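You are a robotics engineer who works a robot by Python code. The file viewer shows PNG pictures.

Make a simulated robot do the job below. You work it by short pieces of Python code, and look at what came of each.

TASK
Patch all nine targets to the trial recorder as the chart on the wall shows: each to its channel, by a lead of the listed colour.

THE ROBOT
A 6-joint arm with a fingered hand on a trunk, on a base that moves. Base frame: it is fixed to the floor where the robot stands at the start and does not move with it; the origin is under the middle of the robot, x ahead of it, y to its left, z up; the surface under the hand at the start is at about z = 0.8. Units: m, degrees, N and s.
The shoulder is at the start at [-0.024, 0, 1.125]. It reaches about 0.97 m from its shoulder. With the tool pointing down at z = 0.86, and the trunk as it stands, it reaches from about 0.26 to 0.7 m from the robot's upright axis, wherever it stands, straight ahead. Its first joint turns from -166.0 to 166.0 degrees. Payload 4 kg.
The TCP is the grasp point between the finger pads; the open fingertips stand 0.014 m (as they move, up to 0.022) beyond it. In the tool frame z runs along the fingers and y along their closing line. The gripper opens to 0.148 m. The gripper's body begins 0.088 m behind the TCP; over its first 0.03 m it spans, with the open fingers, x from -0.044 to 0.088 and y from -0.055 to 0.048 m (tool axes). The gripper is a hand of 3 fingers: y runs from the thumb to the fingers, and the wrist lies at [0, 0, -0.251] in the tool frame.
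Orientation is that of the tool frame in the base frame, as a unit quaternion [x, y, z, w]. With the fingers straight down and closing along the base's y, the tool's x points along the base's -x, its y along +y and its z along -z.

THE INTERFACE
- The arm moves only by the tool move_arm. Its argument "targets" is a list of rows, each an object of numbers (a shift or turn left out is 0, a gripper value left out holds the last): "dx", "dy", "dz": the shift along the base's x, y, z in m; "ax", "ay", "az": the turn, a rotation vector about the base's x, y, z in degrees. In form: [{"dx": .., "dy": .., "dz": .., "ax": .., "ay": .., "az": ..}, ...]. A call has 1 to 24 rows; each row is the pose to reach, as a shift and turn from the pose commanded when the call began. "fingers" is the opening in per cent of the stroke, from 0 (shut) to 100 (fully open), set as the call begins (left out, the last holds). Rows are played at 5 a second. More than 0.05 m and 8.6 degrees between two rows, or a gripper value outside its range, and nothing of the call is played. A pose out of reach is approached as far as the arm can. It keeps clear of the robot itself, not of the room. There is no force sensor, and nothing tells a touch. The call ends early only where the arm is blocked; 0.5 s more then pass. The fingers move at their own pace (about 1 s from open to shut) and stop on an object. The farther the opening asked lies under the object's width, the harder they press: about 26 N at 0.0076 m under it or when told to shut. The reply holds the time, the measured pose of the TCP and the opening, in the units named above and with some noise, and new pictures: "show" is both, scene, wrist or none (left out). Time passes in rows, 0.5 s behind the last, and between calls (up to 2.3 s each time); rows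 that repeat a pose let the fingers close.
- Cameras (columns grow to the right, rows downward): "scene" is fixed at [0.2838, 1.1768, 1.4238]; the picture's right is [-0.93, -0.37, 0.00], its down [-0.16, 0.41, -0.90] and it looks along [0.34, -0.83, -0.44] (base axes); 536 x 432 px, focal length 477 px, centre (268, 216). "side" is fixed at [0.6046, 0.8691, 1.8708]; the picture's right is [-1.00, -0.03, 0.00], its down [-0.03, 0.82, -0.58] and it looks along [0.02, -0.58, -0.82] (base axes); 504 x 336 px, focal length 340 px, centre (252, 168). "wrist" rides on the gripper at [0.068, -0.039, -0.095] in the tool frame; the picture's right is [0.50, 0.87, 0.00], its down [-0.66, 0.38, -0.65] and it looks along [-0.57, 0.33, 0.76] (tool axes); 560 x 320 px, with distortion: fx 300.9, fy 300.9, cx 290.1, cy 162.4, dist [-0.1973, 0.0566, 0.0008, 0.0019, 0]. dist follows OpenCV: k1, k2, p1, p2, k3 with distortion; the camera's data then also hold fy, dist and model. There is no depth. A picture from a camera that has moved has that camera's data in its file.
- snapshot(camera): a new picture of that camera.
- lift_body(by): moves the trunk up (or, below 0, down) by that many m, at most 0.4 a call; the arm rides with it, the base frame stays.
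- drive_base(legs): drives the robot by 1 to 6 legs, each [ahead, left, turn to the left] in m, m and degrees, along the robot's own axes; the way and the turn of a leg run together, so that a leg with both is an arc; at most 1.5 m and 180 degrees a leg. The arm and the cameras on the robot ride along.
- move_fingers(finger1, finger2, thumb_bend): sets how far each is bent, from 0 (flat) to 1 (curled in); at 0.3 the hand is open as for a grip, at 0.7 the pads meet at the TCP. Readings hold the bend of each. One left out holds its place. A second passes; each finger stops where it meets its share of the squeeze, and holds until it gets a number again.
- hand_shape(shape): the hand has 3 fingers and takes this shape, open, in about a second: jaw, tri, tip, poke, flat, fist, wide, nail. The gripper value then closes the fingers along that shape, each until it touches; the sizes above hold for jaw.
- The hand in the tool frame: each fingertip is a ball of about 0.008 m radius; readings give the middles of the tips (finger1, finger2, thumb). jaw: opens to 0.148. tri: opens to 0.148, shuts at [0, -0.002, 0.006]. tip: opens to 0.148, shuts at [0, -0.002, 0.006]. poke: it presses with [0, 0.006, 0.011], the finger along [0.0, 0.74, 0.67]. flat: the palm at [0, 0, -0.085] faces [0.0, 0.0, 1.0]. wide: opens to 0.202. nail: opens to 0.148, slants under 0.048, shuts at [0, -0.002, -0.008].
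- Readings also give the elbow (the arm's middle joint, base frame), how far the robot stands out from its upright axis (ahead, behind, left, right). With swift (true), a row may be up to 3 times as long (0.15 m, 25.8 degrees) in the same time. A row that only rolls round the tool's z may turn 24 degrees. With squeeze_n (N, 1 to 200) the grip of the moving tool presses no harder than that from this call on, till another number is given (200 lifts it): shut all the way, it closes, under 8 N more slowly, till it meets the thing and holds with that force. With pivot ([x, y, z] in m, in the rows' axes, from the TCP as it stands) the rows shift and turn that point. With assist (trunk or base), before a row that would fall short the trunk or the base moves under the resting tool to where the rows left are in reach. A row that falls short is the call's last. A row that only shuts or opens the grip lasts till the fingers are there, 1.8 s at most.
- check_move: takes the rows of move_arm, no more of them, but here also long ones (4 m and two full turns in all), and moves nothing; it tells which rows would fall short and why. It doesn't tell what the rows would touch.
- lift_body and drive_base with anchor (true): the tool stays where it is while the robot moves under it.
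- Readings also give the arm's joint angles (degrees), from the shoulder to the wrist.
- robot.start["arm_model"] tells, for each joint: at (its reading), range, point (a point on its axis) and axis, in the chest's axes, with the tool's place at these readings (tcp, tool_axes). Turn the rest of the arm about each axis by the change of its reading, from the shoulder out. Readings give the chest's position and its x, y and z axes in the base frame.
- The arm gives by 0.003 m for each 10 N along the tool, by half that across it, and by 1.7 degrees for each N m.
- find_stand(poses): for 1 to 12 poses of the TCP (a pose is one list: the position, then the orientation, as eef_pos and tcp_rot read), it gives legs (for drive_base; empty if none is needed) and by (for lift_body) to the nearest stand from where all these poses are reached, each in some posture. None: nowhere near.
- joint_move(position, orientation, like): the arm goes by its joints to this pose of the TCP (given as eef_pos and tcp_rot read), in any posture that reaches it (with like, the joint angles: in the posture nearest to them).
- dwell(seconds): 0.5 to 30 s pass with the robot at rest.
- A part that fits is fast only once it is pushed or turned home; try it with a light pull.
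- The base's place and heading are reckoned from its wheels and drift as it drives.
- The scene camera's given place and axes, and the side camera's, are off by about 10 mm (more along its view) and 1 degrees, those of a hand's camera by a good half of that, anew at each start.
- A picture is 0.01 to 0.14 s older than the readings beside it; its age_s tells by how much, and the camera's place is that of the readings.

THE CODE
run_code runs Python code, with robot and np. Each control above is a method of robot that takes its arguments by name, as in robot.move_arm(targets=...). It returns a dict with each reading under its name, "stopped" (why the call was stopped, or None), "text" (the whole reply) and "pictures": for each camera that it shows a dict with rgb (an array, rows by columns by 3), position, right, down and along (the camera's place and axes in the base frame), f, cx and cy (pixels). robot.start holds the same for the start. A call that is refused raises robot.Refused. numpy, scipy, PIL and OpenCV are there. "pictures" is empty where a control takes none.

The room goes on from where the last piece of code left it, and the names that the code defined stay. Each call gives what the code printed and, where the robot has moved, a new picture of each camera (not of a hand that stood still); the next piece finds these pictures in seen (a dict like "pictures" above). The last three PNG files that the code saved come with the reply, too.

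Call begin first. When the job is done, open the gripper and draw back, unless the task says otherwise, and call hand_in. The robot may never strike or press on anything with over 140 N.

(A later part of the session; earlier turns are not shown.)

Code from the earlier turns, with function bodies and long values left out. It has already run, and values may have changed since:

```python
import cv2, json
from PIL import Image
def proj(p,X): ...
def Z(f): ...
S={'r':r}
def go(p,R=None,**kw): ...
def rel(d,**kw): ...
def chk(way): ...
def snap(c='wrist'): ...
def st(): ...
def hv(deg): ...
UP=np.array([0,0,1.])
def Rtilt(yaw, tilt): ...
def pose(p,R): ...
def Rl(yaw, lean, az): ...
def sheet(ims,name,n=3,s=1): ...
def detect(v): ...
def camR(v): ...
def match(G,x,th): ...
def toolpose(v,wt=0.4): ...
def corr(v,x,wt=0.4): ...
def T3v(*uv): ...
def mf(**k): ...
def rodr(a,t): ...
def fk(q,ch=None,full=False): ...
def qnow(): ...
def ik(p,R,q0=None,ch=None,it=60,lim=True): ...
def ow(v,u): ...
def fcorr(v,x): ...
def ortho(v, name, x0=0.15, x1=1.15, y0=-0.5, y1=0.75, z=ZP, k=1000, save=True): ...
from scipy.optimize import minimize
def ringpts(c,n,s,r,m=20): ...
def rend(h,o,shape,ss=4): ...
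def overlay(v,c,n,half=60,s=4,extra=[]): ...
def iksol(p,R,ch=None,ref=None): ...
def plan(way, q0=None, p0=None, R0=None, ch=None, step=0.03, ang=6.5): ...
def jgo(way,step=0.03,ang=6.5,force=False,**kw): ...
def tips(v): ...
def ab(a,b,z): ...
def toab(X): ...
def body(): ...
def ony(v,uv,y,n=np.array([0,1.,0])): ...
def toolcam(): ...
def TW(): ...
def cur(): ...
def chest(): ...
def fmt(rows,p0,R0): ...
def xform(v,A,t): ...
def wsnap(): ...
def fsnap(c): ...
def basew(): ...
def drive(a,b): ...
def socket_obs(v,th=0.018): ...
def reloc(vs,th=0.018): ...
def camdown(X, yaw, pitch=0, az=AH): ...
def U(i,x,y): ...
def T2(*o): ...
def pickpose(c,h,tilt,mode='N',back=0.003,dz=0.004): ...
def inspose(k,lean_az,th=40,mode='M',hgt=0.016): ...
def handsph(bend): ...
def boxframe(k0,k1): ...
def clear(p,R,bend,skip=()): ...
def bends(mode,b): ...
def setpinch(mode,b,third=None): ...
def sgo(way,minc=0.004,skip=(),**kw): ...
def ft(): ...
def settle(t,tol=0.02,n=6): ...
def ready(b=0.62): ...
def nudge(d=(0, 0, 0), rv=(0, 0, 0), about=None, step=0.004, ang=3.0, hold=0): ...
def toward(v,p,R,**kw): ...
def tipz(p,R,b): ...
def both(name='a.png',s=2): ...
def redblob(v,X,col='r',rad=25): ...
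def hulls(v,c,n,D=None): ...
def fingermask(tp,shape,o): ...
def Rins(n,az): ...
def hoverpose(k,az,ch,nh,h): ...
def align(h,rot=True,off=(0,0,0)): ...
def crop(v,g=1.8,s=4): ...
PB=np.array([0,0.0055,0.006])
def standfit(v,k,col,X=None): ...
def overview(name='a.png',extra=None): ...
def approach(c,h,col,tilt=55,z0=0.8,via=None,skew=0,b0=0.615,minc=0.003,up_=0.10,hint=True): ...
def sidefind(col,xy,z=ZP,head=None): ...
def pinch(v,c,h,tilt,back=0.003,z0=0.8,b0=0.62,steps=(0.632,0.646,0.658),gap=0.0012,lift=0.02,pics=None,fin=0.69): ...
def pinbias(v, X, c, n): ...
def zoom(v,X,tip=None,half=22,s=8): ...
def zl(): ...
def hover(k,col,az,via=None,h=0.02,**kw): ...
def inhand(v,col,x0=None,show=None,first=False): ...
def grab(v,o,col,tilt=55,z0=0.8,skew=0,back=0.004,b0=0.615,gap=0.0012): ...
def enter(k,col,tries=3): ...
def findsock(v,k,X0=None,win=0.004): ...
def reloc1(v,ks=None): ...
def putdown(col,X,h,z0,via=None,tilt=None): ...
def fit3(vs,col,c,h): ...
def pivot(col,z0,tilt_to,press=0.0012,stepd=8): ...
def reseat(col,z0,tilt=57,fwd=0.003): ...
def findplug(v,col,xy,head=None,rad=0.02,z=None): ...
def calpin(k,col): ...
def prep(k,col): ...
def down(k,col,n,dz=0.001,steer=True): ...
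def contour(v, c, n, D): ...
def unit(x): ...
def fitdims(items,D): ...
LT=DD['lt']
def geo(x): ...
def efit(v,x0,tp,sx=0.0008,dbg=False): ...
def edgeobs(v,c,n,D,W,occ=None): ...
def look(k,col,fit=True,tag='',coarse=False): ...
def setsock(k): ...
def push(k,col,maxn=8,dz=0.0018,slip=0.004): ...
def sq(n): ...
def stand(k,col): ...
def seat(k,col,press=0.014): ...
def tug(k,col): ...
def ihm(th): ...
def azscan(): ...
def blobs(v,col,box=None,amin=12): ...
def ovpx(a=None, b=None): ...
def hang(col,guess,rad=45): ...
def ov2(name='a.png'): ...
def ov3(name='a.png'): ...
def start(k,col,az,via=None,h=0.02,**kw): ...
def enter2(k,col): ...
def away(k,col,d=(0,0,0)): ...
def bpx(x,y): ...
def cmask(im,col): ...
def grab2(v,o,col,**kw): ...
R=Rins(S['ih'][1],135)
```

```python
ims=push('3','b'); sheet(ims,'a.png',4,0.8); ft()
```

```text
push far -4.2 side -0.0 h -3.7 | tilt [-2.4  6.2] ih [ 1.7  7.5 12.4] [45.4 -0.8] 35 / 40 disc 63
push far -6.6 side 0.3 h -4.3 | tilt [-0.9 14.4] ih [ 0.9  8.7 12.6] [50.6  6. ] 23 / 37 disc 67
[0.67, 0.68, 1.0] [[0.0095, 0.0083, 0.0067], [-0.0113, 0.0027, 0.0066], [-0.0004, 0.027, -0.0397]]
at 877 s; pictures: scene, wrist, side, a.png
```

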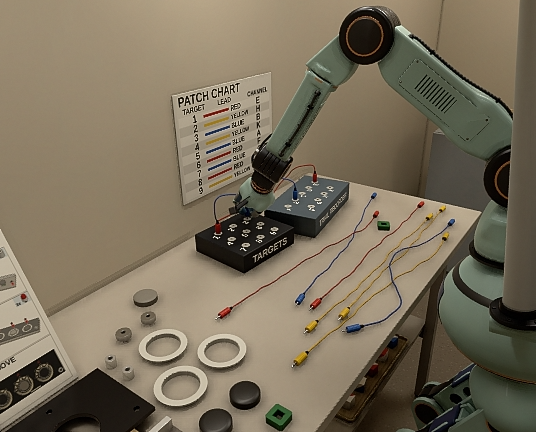

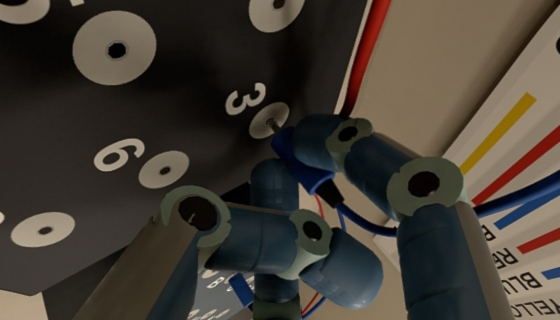

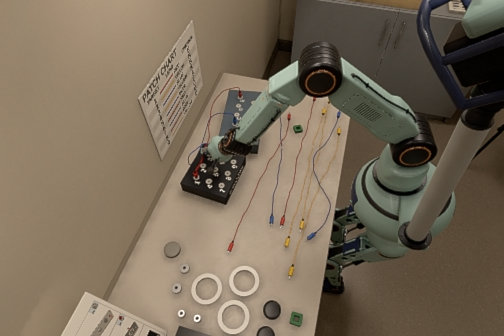

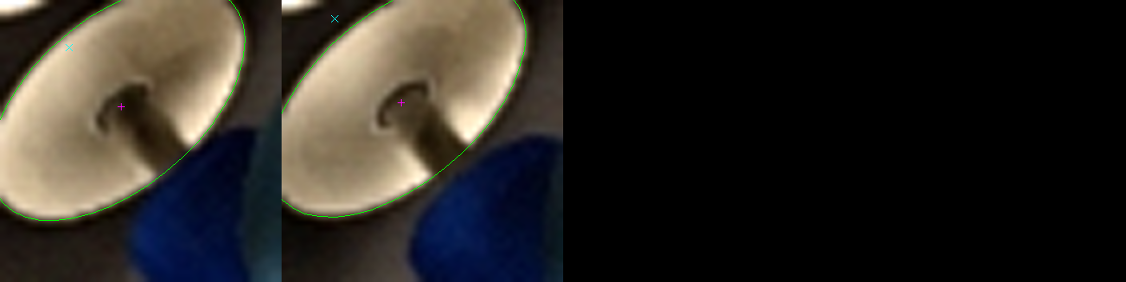

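```python
v=wsnap(); p,R=v['tool']; tp=S['r']['fingertips']
res_=[]
for th in (42,50,58):
  for ps in (-10,0,10):
    S['th0']=th; x0=S['ih'][2].copy(); x0[3]=th/2; x0[4]=ps/2; S['ps0']=ps
    ih=inhand(v,'b',x0); ih=efit(v,ih[2],tp,sx=0.003,dbg=True); res_.append((S['efit']['n'],ih,S['dbg'])); tip=p+R@(ih[0]+ih[1]*LT)
    print(th,ps,(ih[0]*1000).round(1),(ih[2][3:]*2).round(1),S['efit']['n'],S['efit']['tot'],((tip-S['X0'])*1000).round(1),np.degrees((R@ih[1])[:2]).round(1))
b_=max(res_,key=lambda t:t[0]); sheet([b_[2],cv2.resize(crop(v,2.2),(800,800))],'b.png',2,0.9)
```

```text
42 -10 [ 0.4 10.3 12. ] [40.9 -1.1] 40 40 [-0.7 -0.2 -3.4] [0.4 2.6]
42 0 [ 0.4 10.3 12. ] [40.9 -1.1] 40 40 [-0.7 -0.2 -3.4] [0.4 2.7]
42 10 [ 0.4 10.3 12. ] [40.9 -1.1] 40 40 [-0.6 -0.2 -3.4] [0.4 2.7]
50 -10 [ 0.4 10.3 12. ] [40.8 -1.1] 40 40 [-0.7 -0.2 -3.4] [0.4 2.6]
50 0 [ 0.4 10.3 12. ] [40.9 -1.1] 40 40 [-0.7 -0.2 -3.4] [0.4 2.7]
50 10 [ 0.4 10.3 12. ] [40.9 -1.1] 40 40 [-0.6 -0.2 -3.4] [0.4 2.7]
58 -10 [ 0.4 10.3 12. ] [40.9 -1.1] 40 40 [-0.7 -0.3 -3.4] [0.4 2.6]
58 0 [ 0.4 10.3 12. ] [40.9 -1.1] 40 40 [-0.7 -0.2 -3.4] [0.4 2.7]
58 10 [ 0.4 10.3 12. ] [40.9 -1.1] 40 40 [-0.6 -0.2 -3.4] [0.4 2.7]
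at 877 s; pictures: b.png
```

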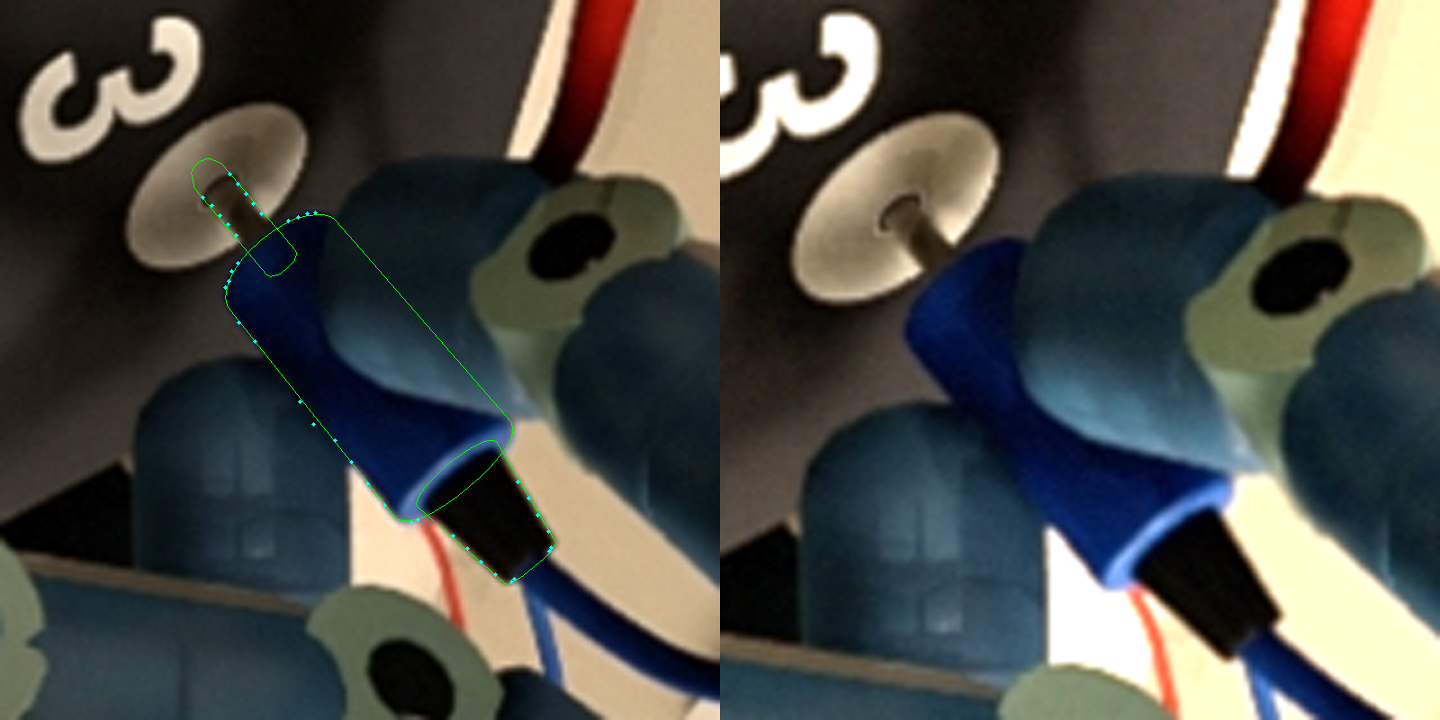

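```python
S['ih']=b_[1]; S['ps0']=S['ih'][2][4]*2
nudge([0,0,0.006],step=0.001); ft(); nudge([0,0,0.03],step=0.005); ft(); look('3','b',coarse=True,tag='out'); Image.fromarray(S['dbg']).save('b.png')
c,n,x=S['ih']; R=Rtilt(70,90-x[3]*2); p=ab(0.675,0.375,0.8535+0.008)-R@c; print(iksol(p,R),clear(p,R,S['r']['bend']))
```

```text
[0.68, 0.69, 1.0] [[0.0099, 0.0074, 0.006], [-0.0078, 0.0047, 0.006], [0.0001, 0.0272, -0.0409]]
[0.68, 0.69, 1.0] [[0.0092, 0.0048, 0.0053], [-0.0078, 0.0047, 0.006], [0.0002, 0.0267, -0.0421]]
out far 47.2 side 15.8 h 73.5 | tilt [-28.2  41.5] ih [-8.3 85.1 36.6] [99.7  5.7] 10 / 18 disc 60
(array([-22.0441,  49.2707,  69.1533, -13.3495,  59.6306, 124.4684]), True) {'tbox': 0.0188}
at 880 s; pictures: scene, wrist, side, b.png
```

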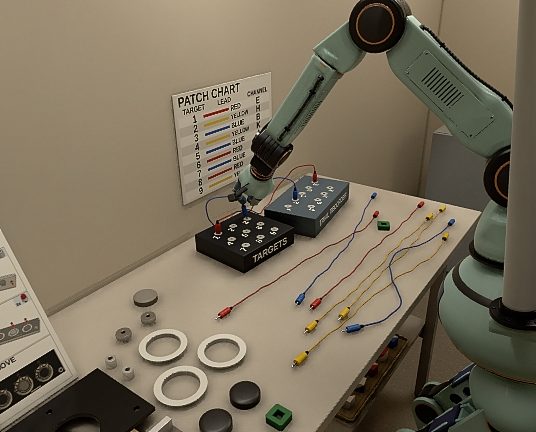

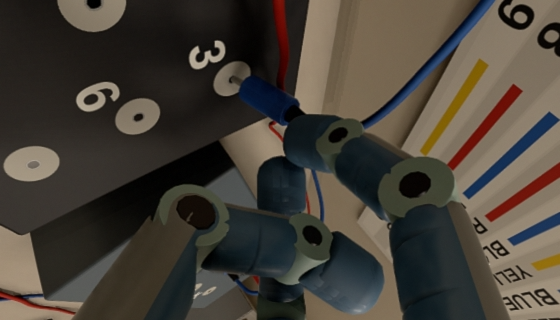

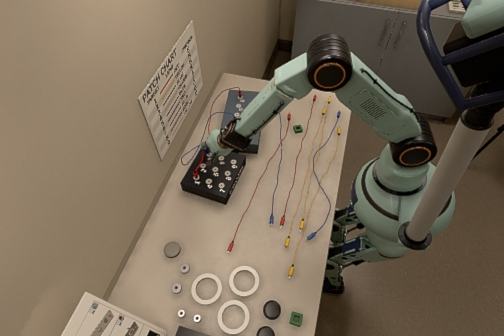

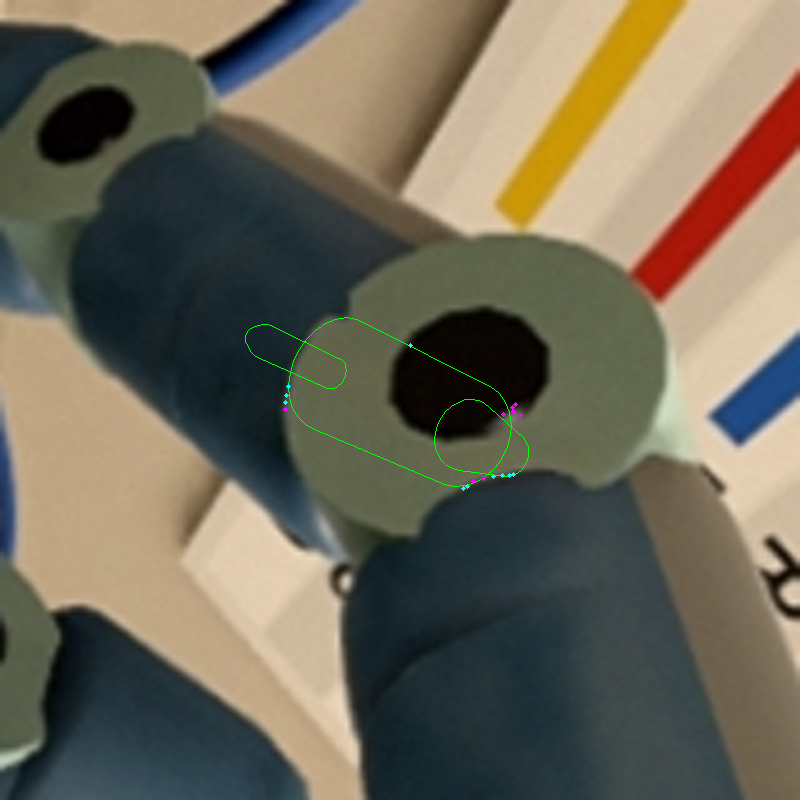

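```python
def leanfit(v,k,col,x0=None,show='b.png'):
    X=findsock(v,k,S['X0'])
    if X is None: X=S['X0'].copy()
    u=proj(v,X+UP*0.02)[0].astype(int); H=int(0.045*301/np.linalg.norm(v['position']-X)); o=np.maximum(u-H,0); cr=v['rgb'][o[1]:u[1]+H,o[0]:u[0]+H]
    mc=cv2.morphologyEx(cmask(cr,col),cv2.MORPH_OPEN,np.ones((3,3),np.uint8)); keep=1-fingermask(S['r']['fingertips'],mc.shape,o).astype(np.float32)
    def g(x):
        n=unit(np.array([np.tan(np.radians(x[0]*3)),np.tan(np.radians(x[1]*3)),-1])); return X-UP*0.0012+n*(x[2]/1000-0.0012-LT),n
    def cost(x):
        h=hulls(v,*g(x)); b=rend(h[0],o,mc.shape); t=rend(h[1],o,mc.shape); return float((keep*b*(1-t)*(1-2*mc)).sum())
    if x0 is None: x0=min([np.array([a,b,d],float) for a in (-8,-4,0,4,8) for b in (-8,-4,0,4,8) for d in (3,6,9)],key=cost)
    for kk in (1.5,0.5): x0=minimize(cost,x0,method='Nelder-Mead',options=dict(initial_simplex=np.vstack([x0,x0+np.eye(3)*kk]),xatol=0.03,fatol=0.2)).x
    c,n=g(x0); q=dict(v); q['rgb']=np.clip(v['rgb']*1.8,0,255).astype(np.uint8); im=overlay(q,c,n,half=85,s=4,extra=[X])
    print('lean %.1f toward az %.0f depth %.1f'%(np.degrees(np.arccos(-n[2])),np.degrees(np.arctan2(-n[1],-n[0])),x0[2]))
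    if show: Image.fromarray(im).save(show)
    return c,n,x0,X
v=wsnap(); c,n,x,X=leanfit(v,'3','b'); p,R=v['tool']; print('in tool',R.T@(c-p),R.T@n)
sc_=fsnap('scene'); Image.fromarray(overlay(sc_,c,n,half=30,s=12)).save('a.png')
```

```text
lean 18.2 toward az -22 depth 4.4
in tool [ 0.0011 -0.0077  0.0462] [-0.1887 -0.8129  0.5509]
at 881 s; pictures: b.png, a.png
```

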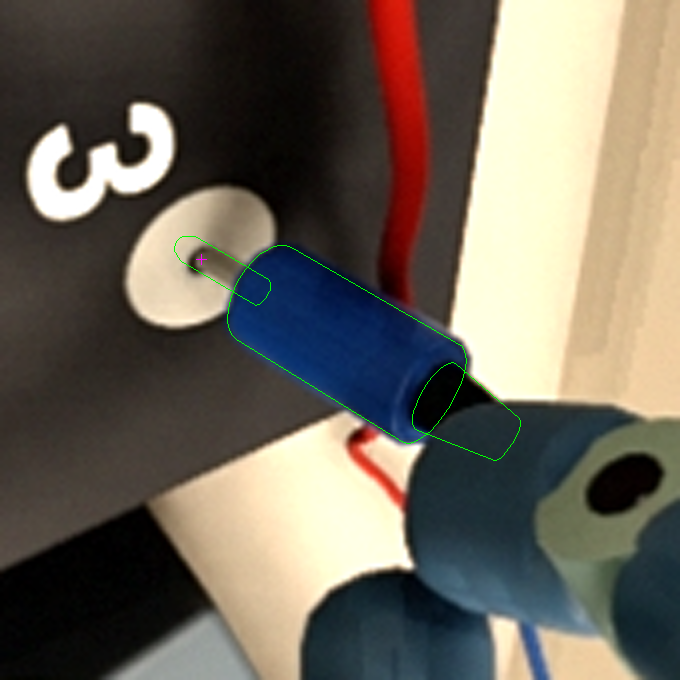

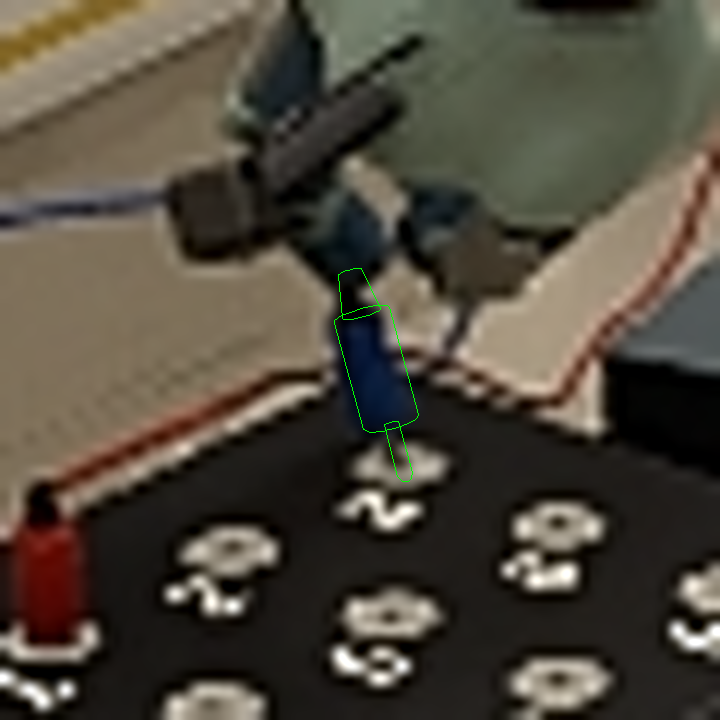

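```python
def matchR(n,az,th):
    R=Rins(ihm(th)[1],az); a=np.cross(-UP,n); s=np.linalg.norm(a)
    return rodr(a/s,np.arcsin(s))@R if s>1e-6 else R
Rm=matchR(n,152,42); pm=c-n*0.002-Rm@np.array([0,0.0068,0.0075]); print(iksol(pm,Rm),qnow(),clear(pm,Rm,[.62,.62,1]))
p0,R0=cur(); v=wsnap(); off=p0-v['tool'][0]
mf(finger1=0.66,finger2=0.66); mf(finger1=0.625,finger2=0.625)
sgo([(pm+off+UP*0.028+hv(152)*0.006,Rm)],step=0.004,ang=3); v=wsnap(); c,n,x,X=leanfit(v,'3','b',x); ft()
```

```text
(array([ -4.9351,  39.1968,  93.4022, -29.0963,  19.658 ,  43.0267]), True) [-11.6  34.6 104.1 -87.   25.5 124.1] {'tbox': 0.0198}
lean 18.1 toward az -11 depth 4.1
[0.62, 0.62, 1.0] [[0.0199, 0.0123, 0.0064], [-0.0201, 0.0114, 0.0058], [0.0, 0.0283, -0.0386]]
at 885 s; pictures: scene, wrist, side, b.png
```

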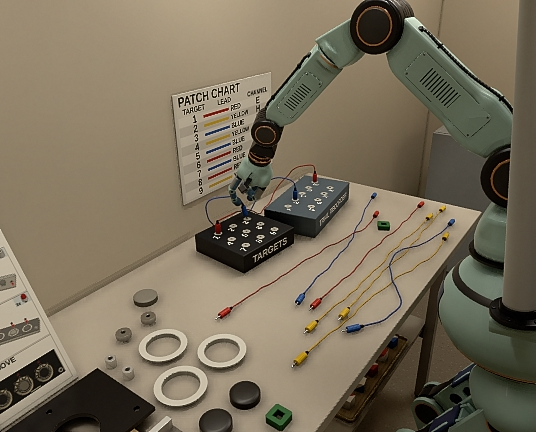

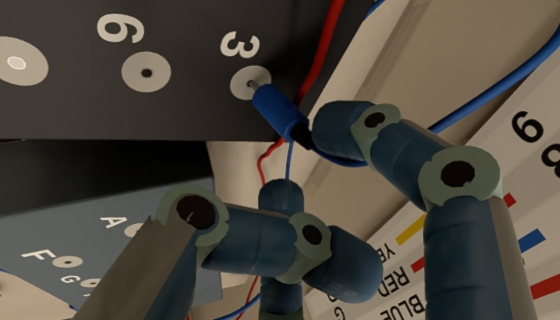

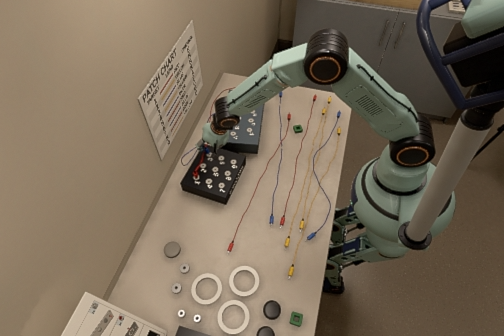

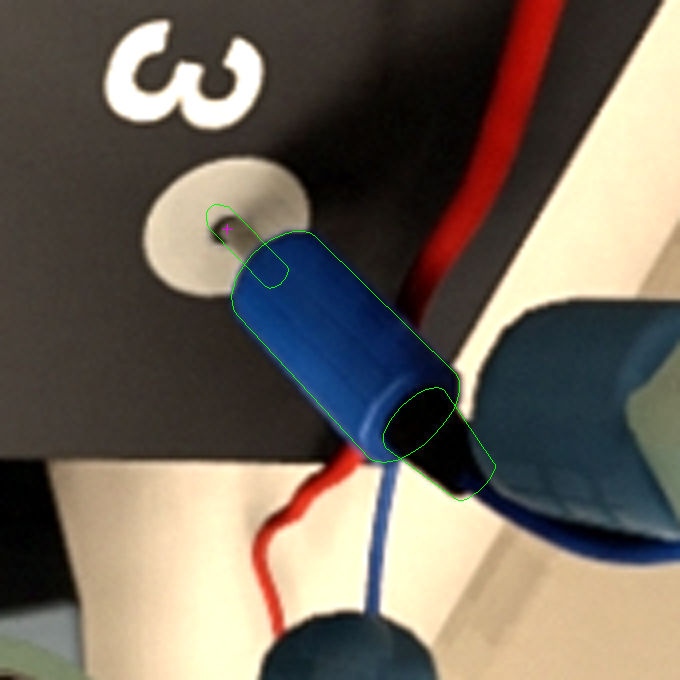

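```python
def topinch(v,c,n,up=0.0,back=0.002,deep=np.array([0,0.0068,0.0075]),out=0.0):
    p,R=v['tool']; nudge(c-n*(back+up)-(p+R@deep)+R[:,1]*(-out),step=0.003)
topinch(v,c,n,up=0.012); v=wsnap(); c,n,x,X=leanfit(v,'3','b',x,show='a.png')
topinch(v,c,n); v=wsnap(); c,n,x,X=leanfit(v,'3','b',x); p,R=v['tool']; print('in tool',R.T@(c-p),R.T@n); ft()
```

```text
lean 19.1 toward az -17 depth 4.5
lean 16.9 toward az -13 depth 3.7
in tool [0.0007 0.0052 0.0071] [-0.0503 -0.6455  0.7621]
[0.62, 0.62, 1.0] [[0.0199, 0.0123, 0.0064], [-0.0201, 0.0114, 0.0058], [0.0, 0.0283, -0.0386]]
at 888 s; pictures: scene, wrist, side, a.png, b.png
```

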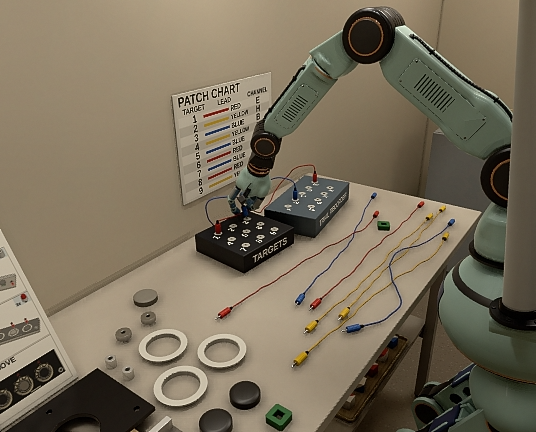

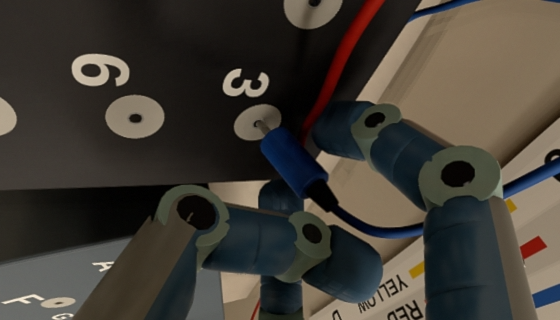

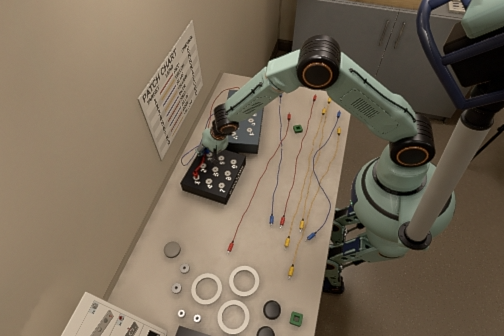

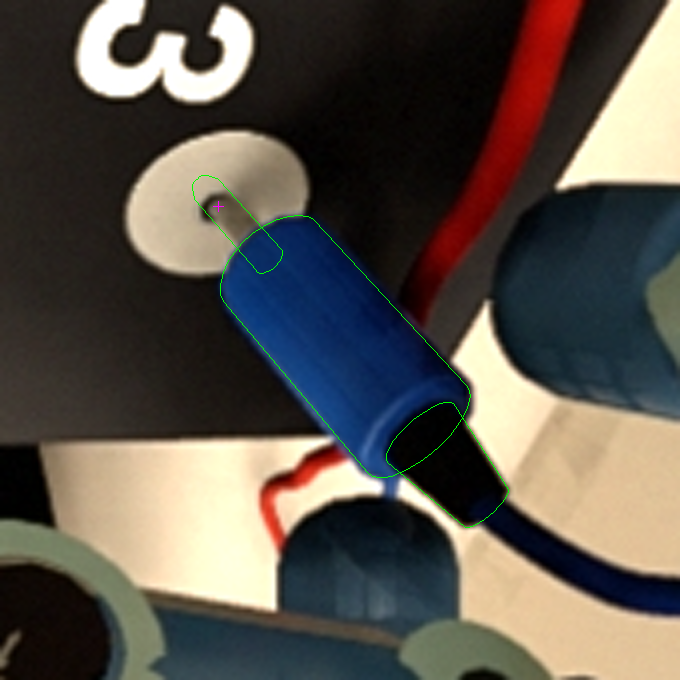

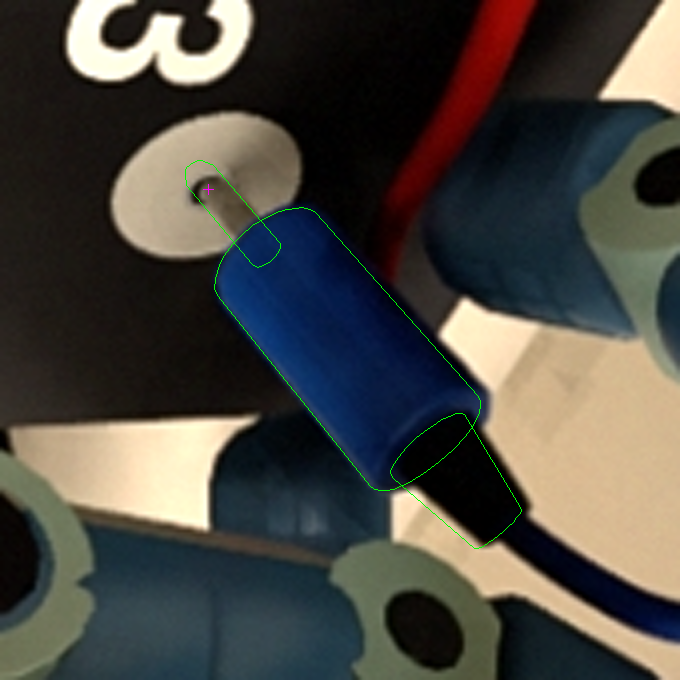

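```python
for b in (0.64,0.655,0.67,0.69): mf(finger1=b,finger2=b)
ft(); v=wsnap(); p,R=v['tool']; nt=R.T@n; ct=R.T@(c-p)
x0=np.r_[ct*1000,np.degrees(np.arctan2(-nt[1],nt[2]))/2,np.degrees(np.arcsin(nt[0]))/2]; S['ps0']=x0[4]*2
S['ih']=(ct,nt,x0); look('3','b',coarse=True,tag='regrip'); ims=[cv2.resize(S['dbg'],(500,500))]
for i in range(3):
    L=S['L']; rv=np.degrees(np.cross(L['n'],-UP))/(3-i); piv=cur()[0]+(L['X']-UP*0.0015-L['v']['tool'][0])
    nudge(-UP*0.0003,rv,about=piv,step=0.0015,ang=2); look('3','b',coarse=True,tag='turn'); ims.append(cv2.resize(S['dbg'],(500,500))); ft()
sheet(ims,'a.png',4,0.9)
```

```text
[0.67, 0.66, 1.0] [[0.0101, 0.0067, 0.0068], [-0.0117, 0.0081, 0.008], [0.0001, 0.0279, -0.0421]]
regrip far -1.2 side -0.1 h -1.8 | tilt [-4.6 -1.2] ih [1.  0.5 3. ] [27.5 -1.8] 38 / 41 disc 50
turn far -0.5 side -0.2 h -3.0 | tilt [-2.6 -0.7] ih [0.4 0.8 3.1] [27.1 -1.2] 37 / 43 disc 46
[0.67, 0.66, 1.0] [[0.0101, 0.0067, 0.0068], [-0.0117, 0.0081, 0.008], [-0.0004, 0.0279, -0.0422]]
turn far -0.4 side -0.1 h -2.7 | tilt [-0.8 -1.6] ih [0.5 0.7 2.9] [26.  -2.2] 39 / 41 disc 47
[0.67, 0.66, 1.0] [[0.0101, 0.0067, 0.0068], [-0.0117, 0.0081, 0.008], [0.0, 0.0272, -0.0423]]
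turn far -0.0 side -0.1 h -3.4 | tilt [0.2 1.4] ih [0.4 0.7 3. ] [26.4 -0.8] 37 / 40 disc 44
[0.67, 0.66, 1.0] [[0.0101, 0.0067, 0.0068], [-0.0117, 0.0081, 0.008], [0.0, 0.0272, -0.0423]]
at 895 s; pictures: scene, wrist, side, a.png
```

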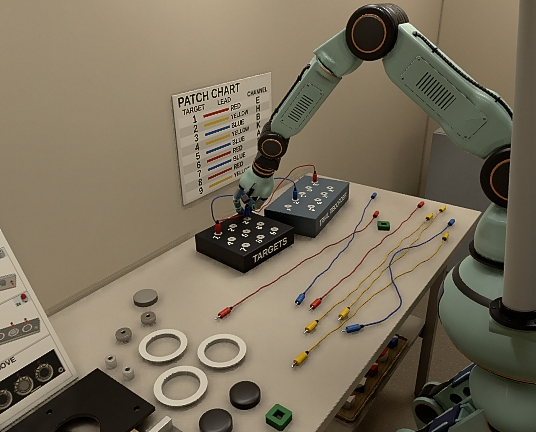

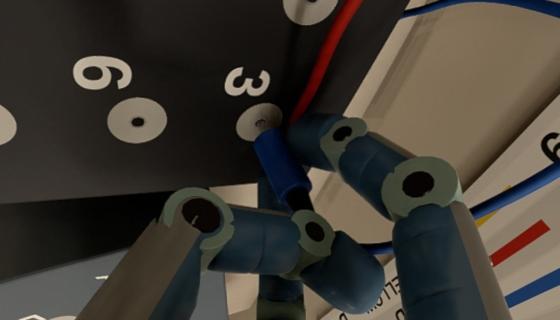

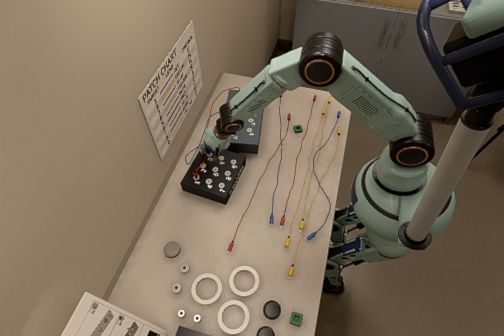

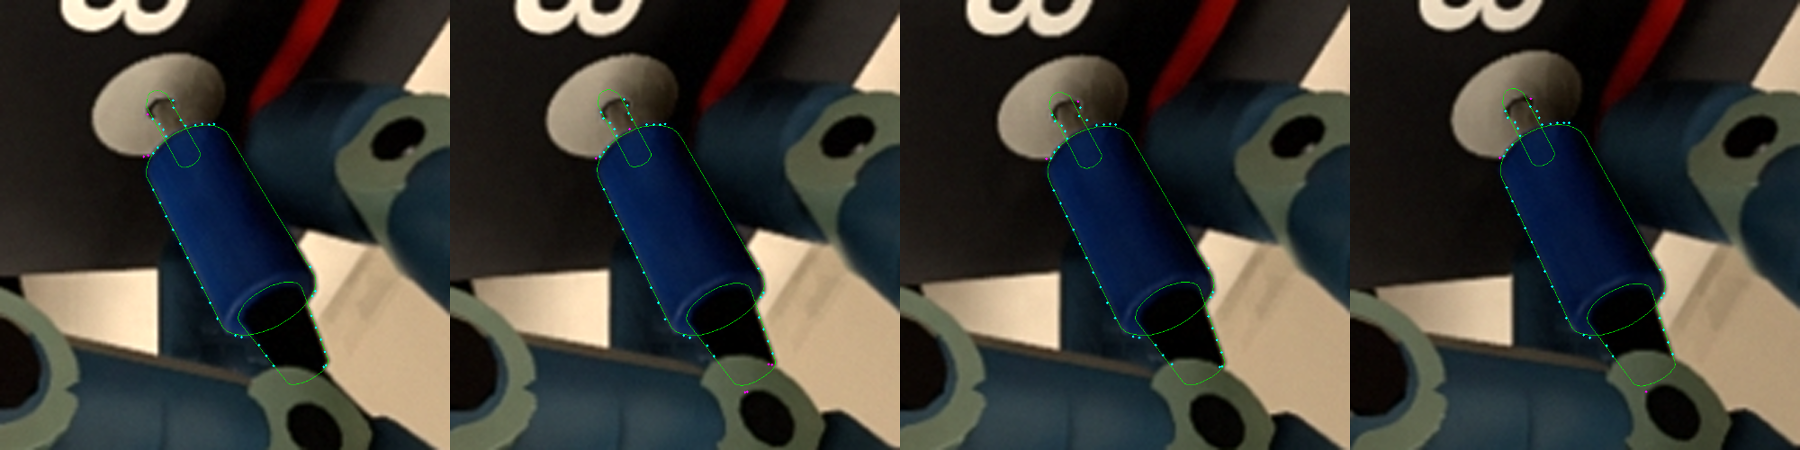

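```python
def offax():
    c,n,x=S['ih']; tp=np.array(S['r']['fingertips']); m=c-(tp[0]+tp[1])/2; t=np.array([0,n[2],-n[1]]); return (m@t*1000).round(1),(m@n*1000).round(1),(np.linalg.norm(tp[0]-tp[1])*1000).round(1)
def push2(k,col,maxn=8,dz=0.001,slip=0.0015,goal=-0.0075,steer=0.5):
    ims=[]; a0=offax(); z0=S['L']['v']['tool'][0][2]
    for i in range(maxn):
        L=S['L']; c_=(L['X']-L['c'])*[1,1,0]; c_-=L['e']*(c_@L['e'])*0.6
        c_=c_*steer; nr=np.linalg.norm(c_); c_=c_*min(1,0.0006/max(nr,1e-9))
        nudge(c_-UP*dz,step=0.002); look(k,col,tag='push',coarse=True); ims.append(zl()); a=offax()
        print('    hand down %.1f of %.1f; off/along/sep'%((z0-S['L']['v']['tool'][0][2])*1000,(i+1)*dz*1000),*a)
        if S['L']['h']<goal or abs(a[1]-a0[1])>slip*1000 or abs(a[0]-a0[0])>1.5 or np.abs(S['L']['n'][:2]).max()>0.14: break
    return ims
print(offax()); ims=push2('3','b'); sheet(ims+[cv2.resize(S['dbg'],(352,352))],'a.png',4,0.9)
```

```text
(np.float64(-8.0), np.float64(-1.0), np.float64(21.9))
push far -2.9 side -0.0 h -3.0 | tilt [-2.4  7.8] ih [0.1 1.1 2.8] [31.7  3.5] 36 / 41 disc 49
    hand down 0.4 of 1.0; off/along/sep -7.8 -0.6 21.9
push far -0.3 side -0.3 h -3.4 | tilt [ 3.2 -2.7] ih [ 0.2 -0.7  0. ] [21.9 -3.1] 33 / 42 disc 42
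    hand down 2.1 of 2.0; off/along/sep -10.2 -3.4 17.3
at 897 s; pictures: scene, wrist, side, a.png
```

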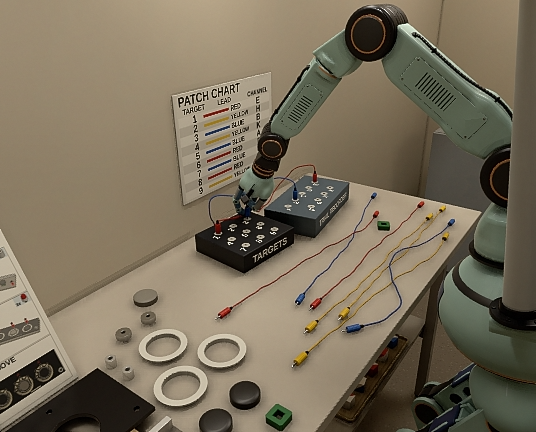

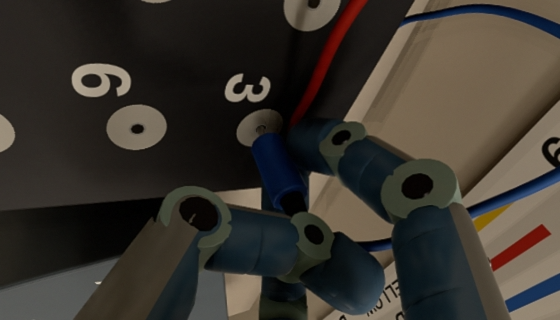

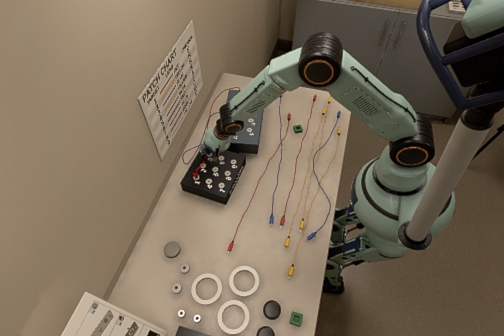

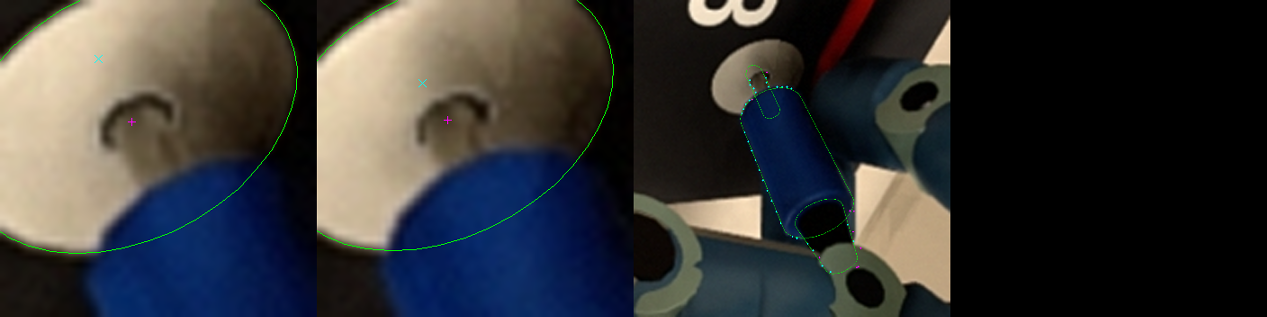

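```python
mf(finger1=0.66,finger2=0.66); mf(finger1=0.64,finger2=0.64); mf(finger1=0.62,finger2=0.62); v=wsnap(); c,n,x,X=leanfit(v,'3','b',show='a.png')
nudge(UP*0.03+hv(152)*0.008,step=0.004); nudge(UP*0.04+hv(152)*0.02,step=0.008); v=wsnap(); c,n,x,X=leanfit(v,'3','b',x); ov2('c.png')
```

```text
lean 4.1 toward az 1 depth 5.5
lean 5.4 toward az -6 depth 5.9
at 904 s; pictures: scene, wrist, side, a.png, b.png, c.png
```

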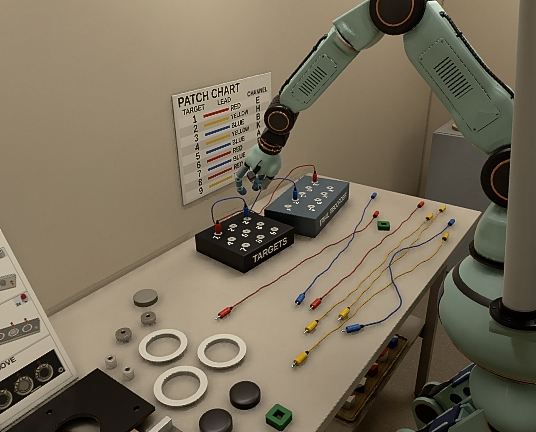

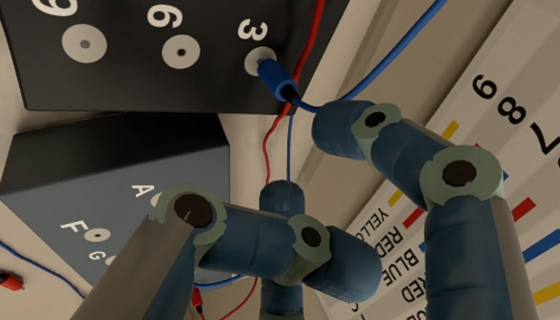

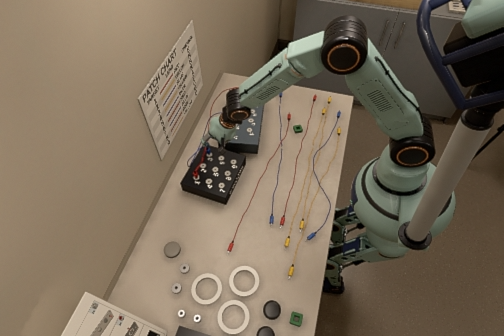

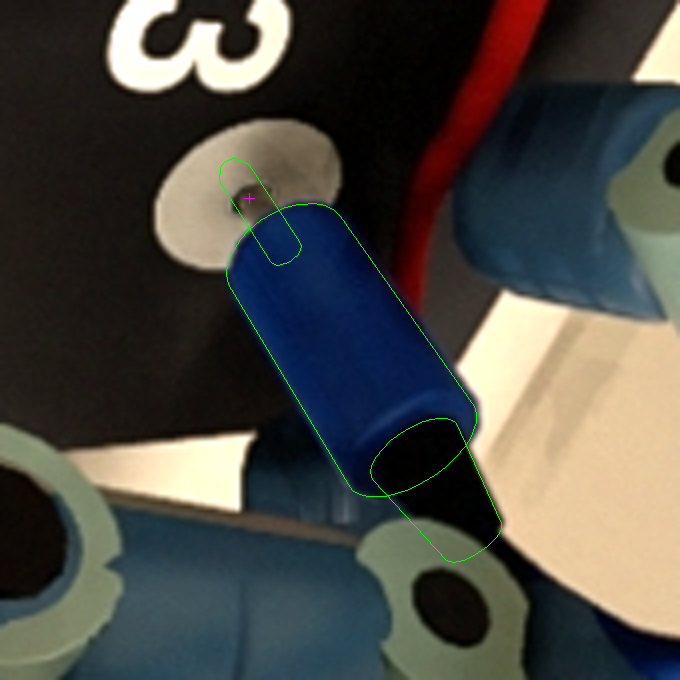

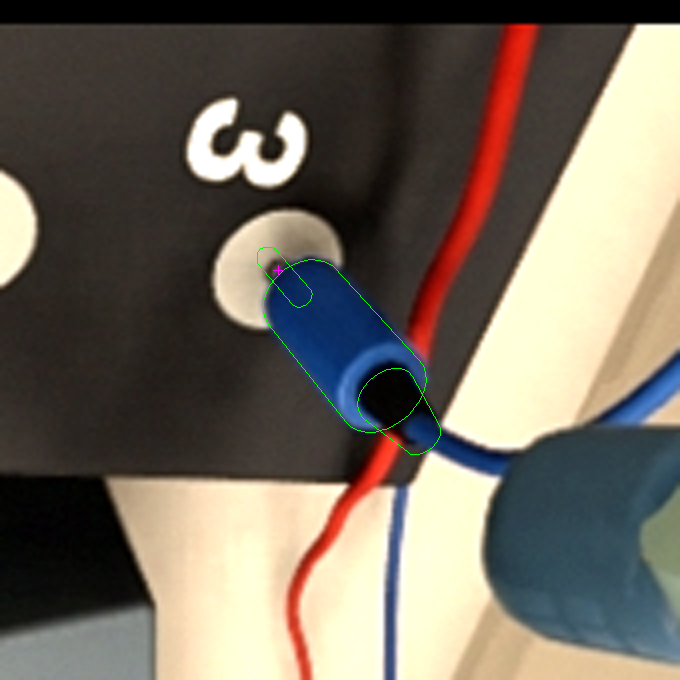

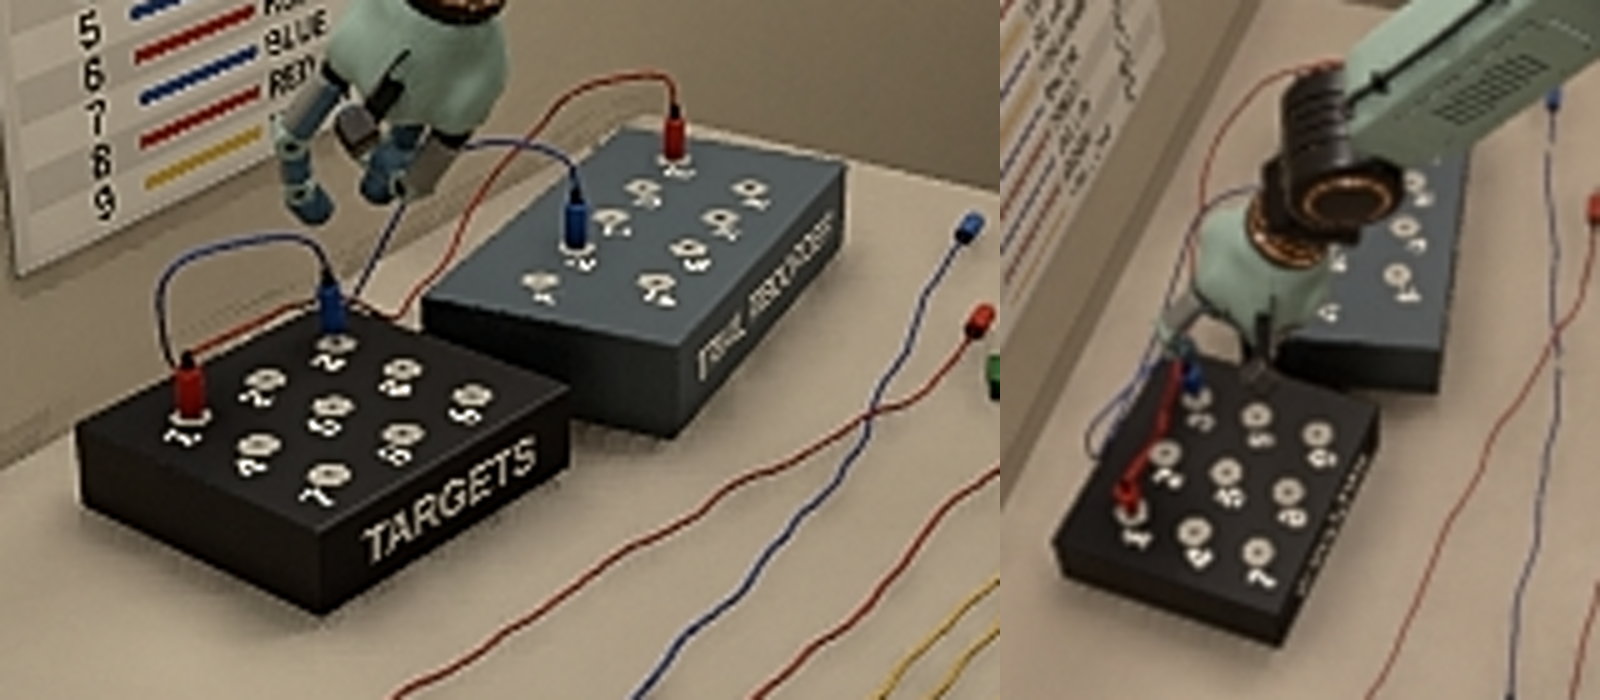

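```python
def seat2(k,col,press=0.014,rel=True):
    if rel: mf(finger1=0.64,finger2=0.64); mf(finger1=0.62,finger2=0.62)
    p,R=wsnap()['tool']; nudge(S['X0']+UP*0.041-(p+R@PB),step=0.004)
    v=wsnap(); c,n,x,X=leanfit(v,k,col,show=None); g=0.0141-x[2]/1000; i1=overlay(dict(v,rgb=np.clip(v['rgb']*1.6,0,255).astype(np.uint8)),c,n,half=75,s=4,extra=[X])
    if not 0.001<g<0.0105 or -n[2]<np.cos(np.radians(13)): Image.fromarray(i1).save('a.png'); print('check!',g); return None
    p,R=v['tool']; B=c-n*0.020; nudge(B-(p+R@PB)); sq(200)
    for b in (0.645,0.665,0.685,0.70): mf(finger1=b,finger2=b)
    ft(); tp=np.array(S['r']['fingertips']); nudge((X-B)*[1,1,0],step=0.001)
    z0=wsnap()['tool'][0][2]; pr=g+press-0.0052; lg=[]
    for i in range(4): nudge(-UP*pr/4,step=0.0015); v=wsnap(); lg.append(round(float(v['tool'][0][2]-z0)*1000,1))
    print('gap',round(g*1000,1),'pressed',round(pr*1000,1),'moved',lg); ft(); i2=crop(v,s=4); i2=cv2.resize(i2,(600,600))
    nudge(UP*0.007,step=0.003); mf(finger1=0.66,finger2=0.66); mf(finger1=0.62,finger2=0.62); sq(13)
    v,g,X,i3=stand(k,col); print('gap after',g); S['seatX']=X; sheet([i1,i2,i3],'a.png',3,0.85)
    return g
g=seat2('3','b',rel=False)
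```

```text
lean 4.4 toward az 12 depth 4.8
[0.68, 0.68, 1.0] [[0.0087, 0.0034, 0.0083], [-0.0088, 0.0049, 0.0077], [-0.0003, 0.0284, -0.0377]]
gap 9.3 pressed 18.1 moved [-5.1, -8.1, -11.5, -14.9]
[0.7, 0.69, 1.0] [[0.0049, 0.0046, 0.007], [-0.0084, 0.0033, 0.0066], [-0.0005, 0.0289, -0.0431]]
gap after 0.0075
at 922 s; pictures: scene, wrist, side, a.png
```

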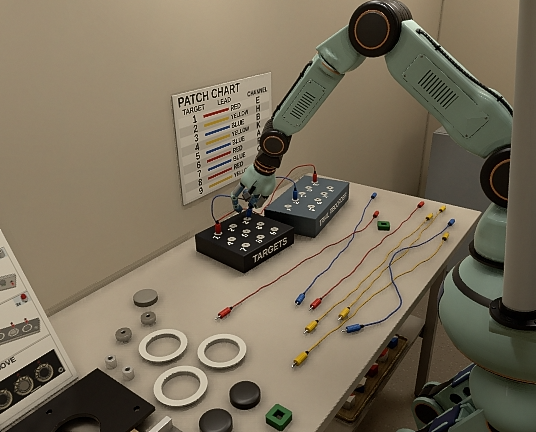

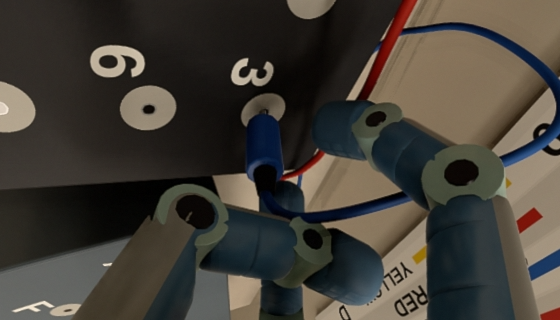

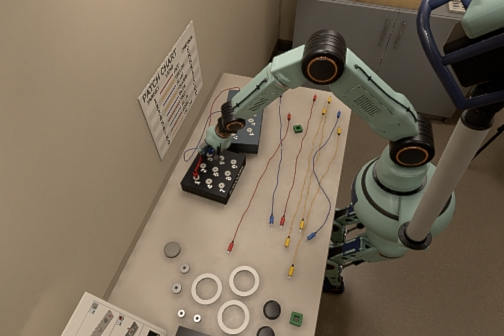

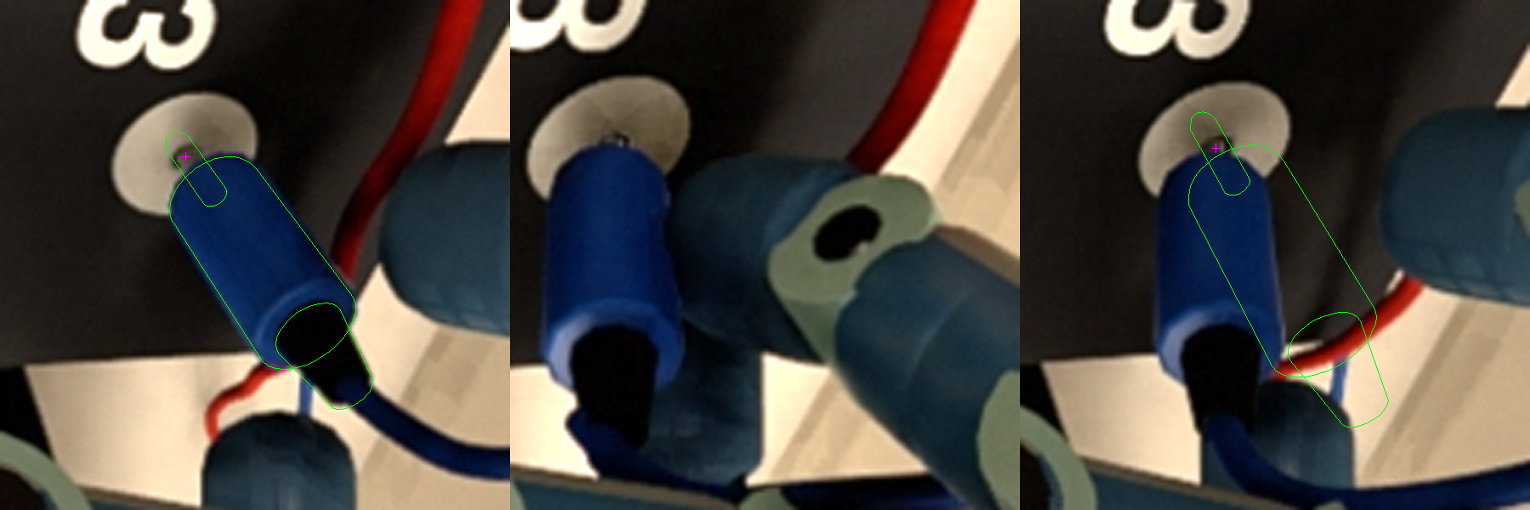

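```python
c,n,x,X=leanfit(wsnap(),'3','b',show=None)
nudge(UP*0.03,step=0.004); nudge(UP*0.05+hv(152)*0.015,step=0.008); v=wsnap(); c,n,x,X=leanfit(v,'3','b',show='a.png'); ov2('c.png')
for yaw in (150,165,180,200):
    R=Rtilt(yaw,0); p=X+UP*0.038; print(yaw,iksol(p,R),clear(p,R,[.58,.58,.58]))
```

```text
lean 20.3 toward az 164 depth 3.9
lean 16.4 toward az -5 depth 3.4
150 (array([-1.4797, 49.157 , 65.8325, -0.2387, 57.3446, 16.7952]), True) {}
165 (array([-1.4797, 49.1572, 65.832 , -0.2387, 57.3449,  1.7952]), True) {}
180 (array([ -1.4797,  49.1574,  65.8315,  -0.2387,  57.3451, -13.2048]), True) {}
200 (array([ -1.4797,  49.1576,  65.8312,  -0.2387,  57.3452, -33.2047]), True) {}
at 926 s; pictures: scene, wrist, side, a.png, c.png
```

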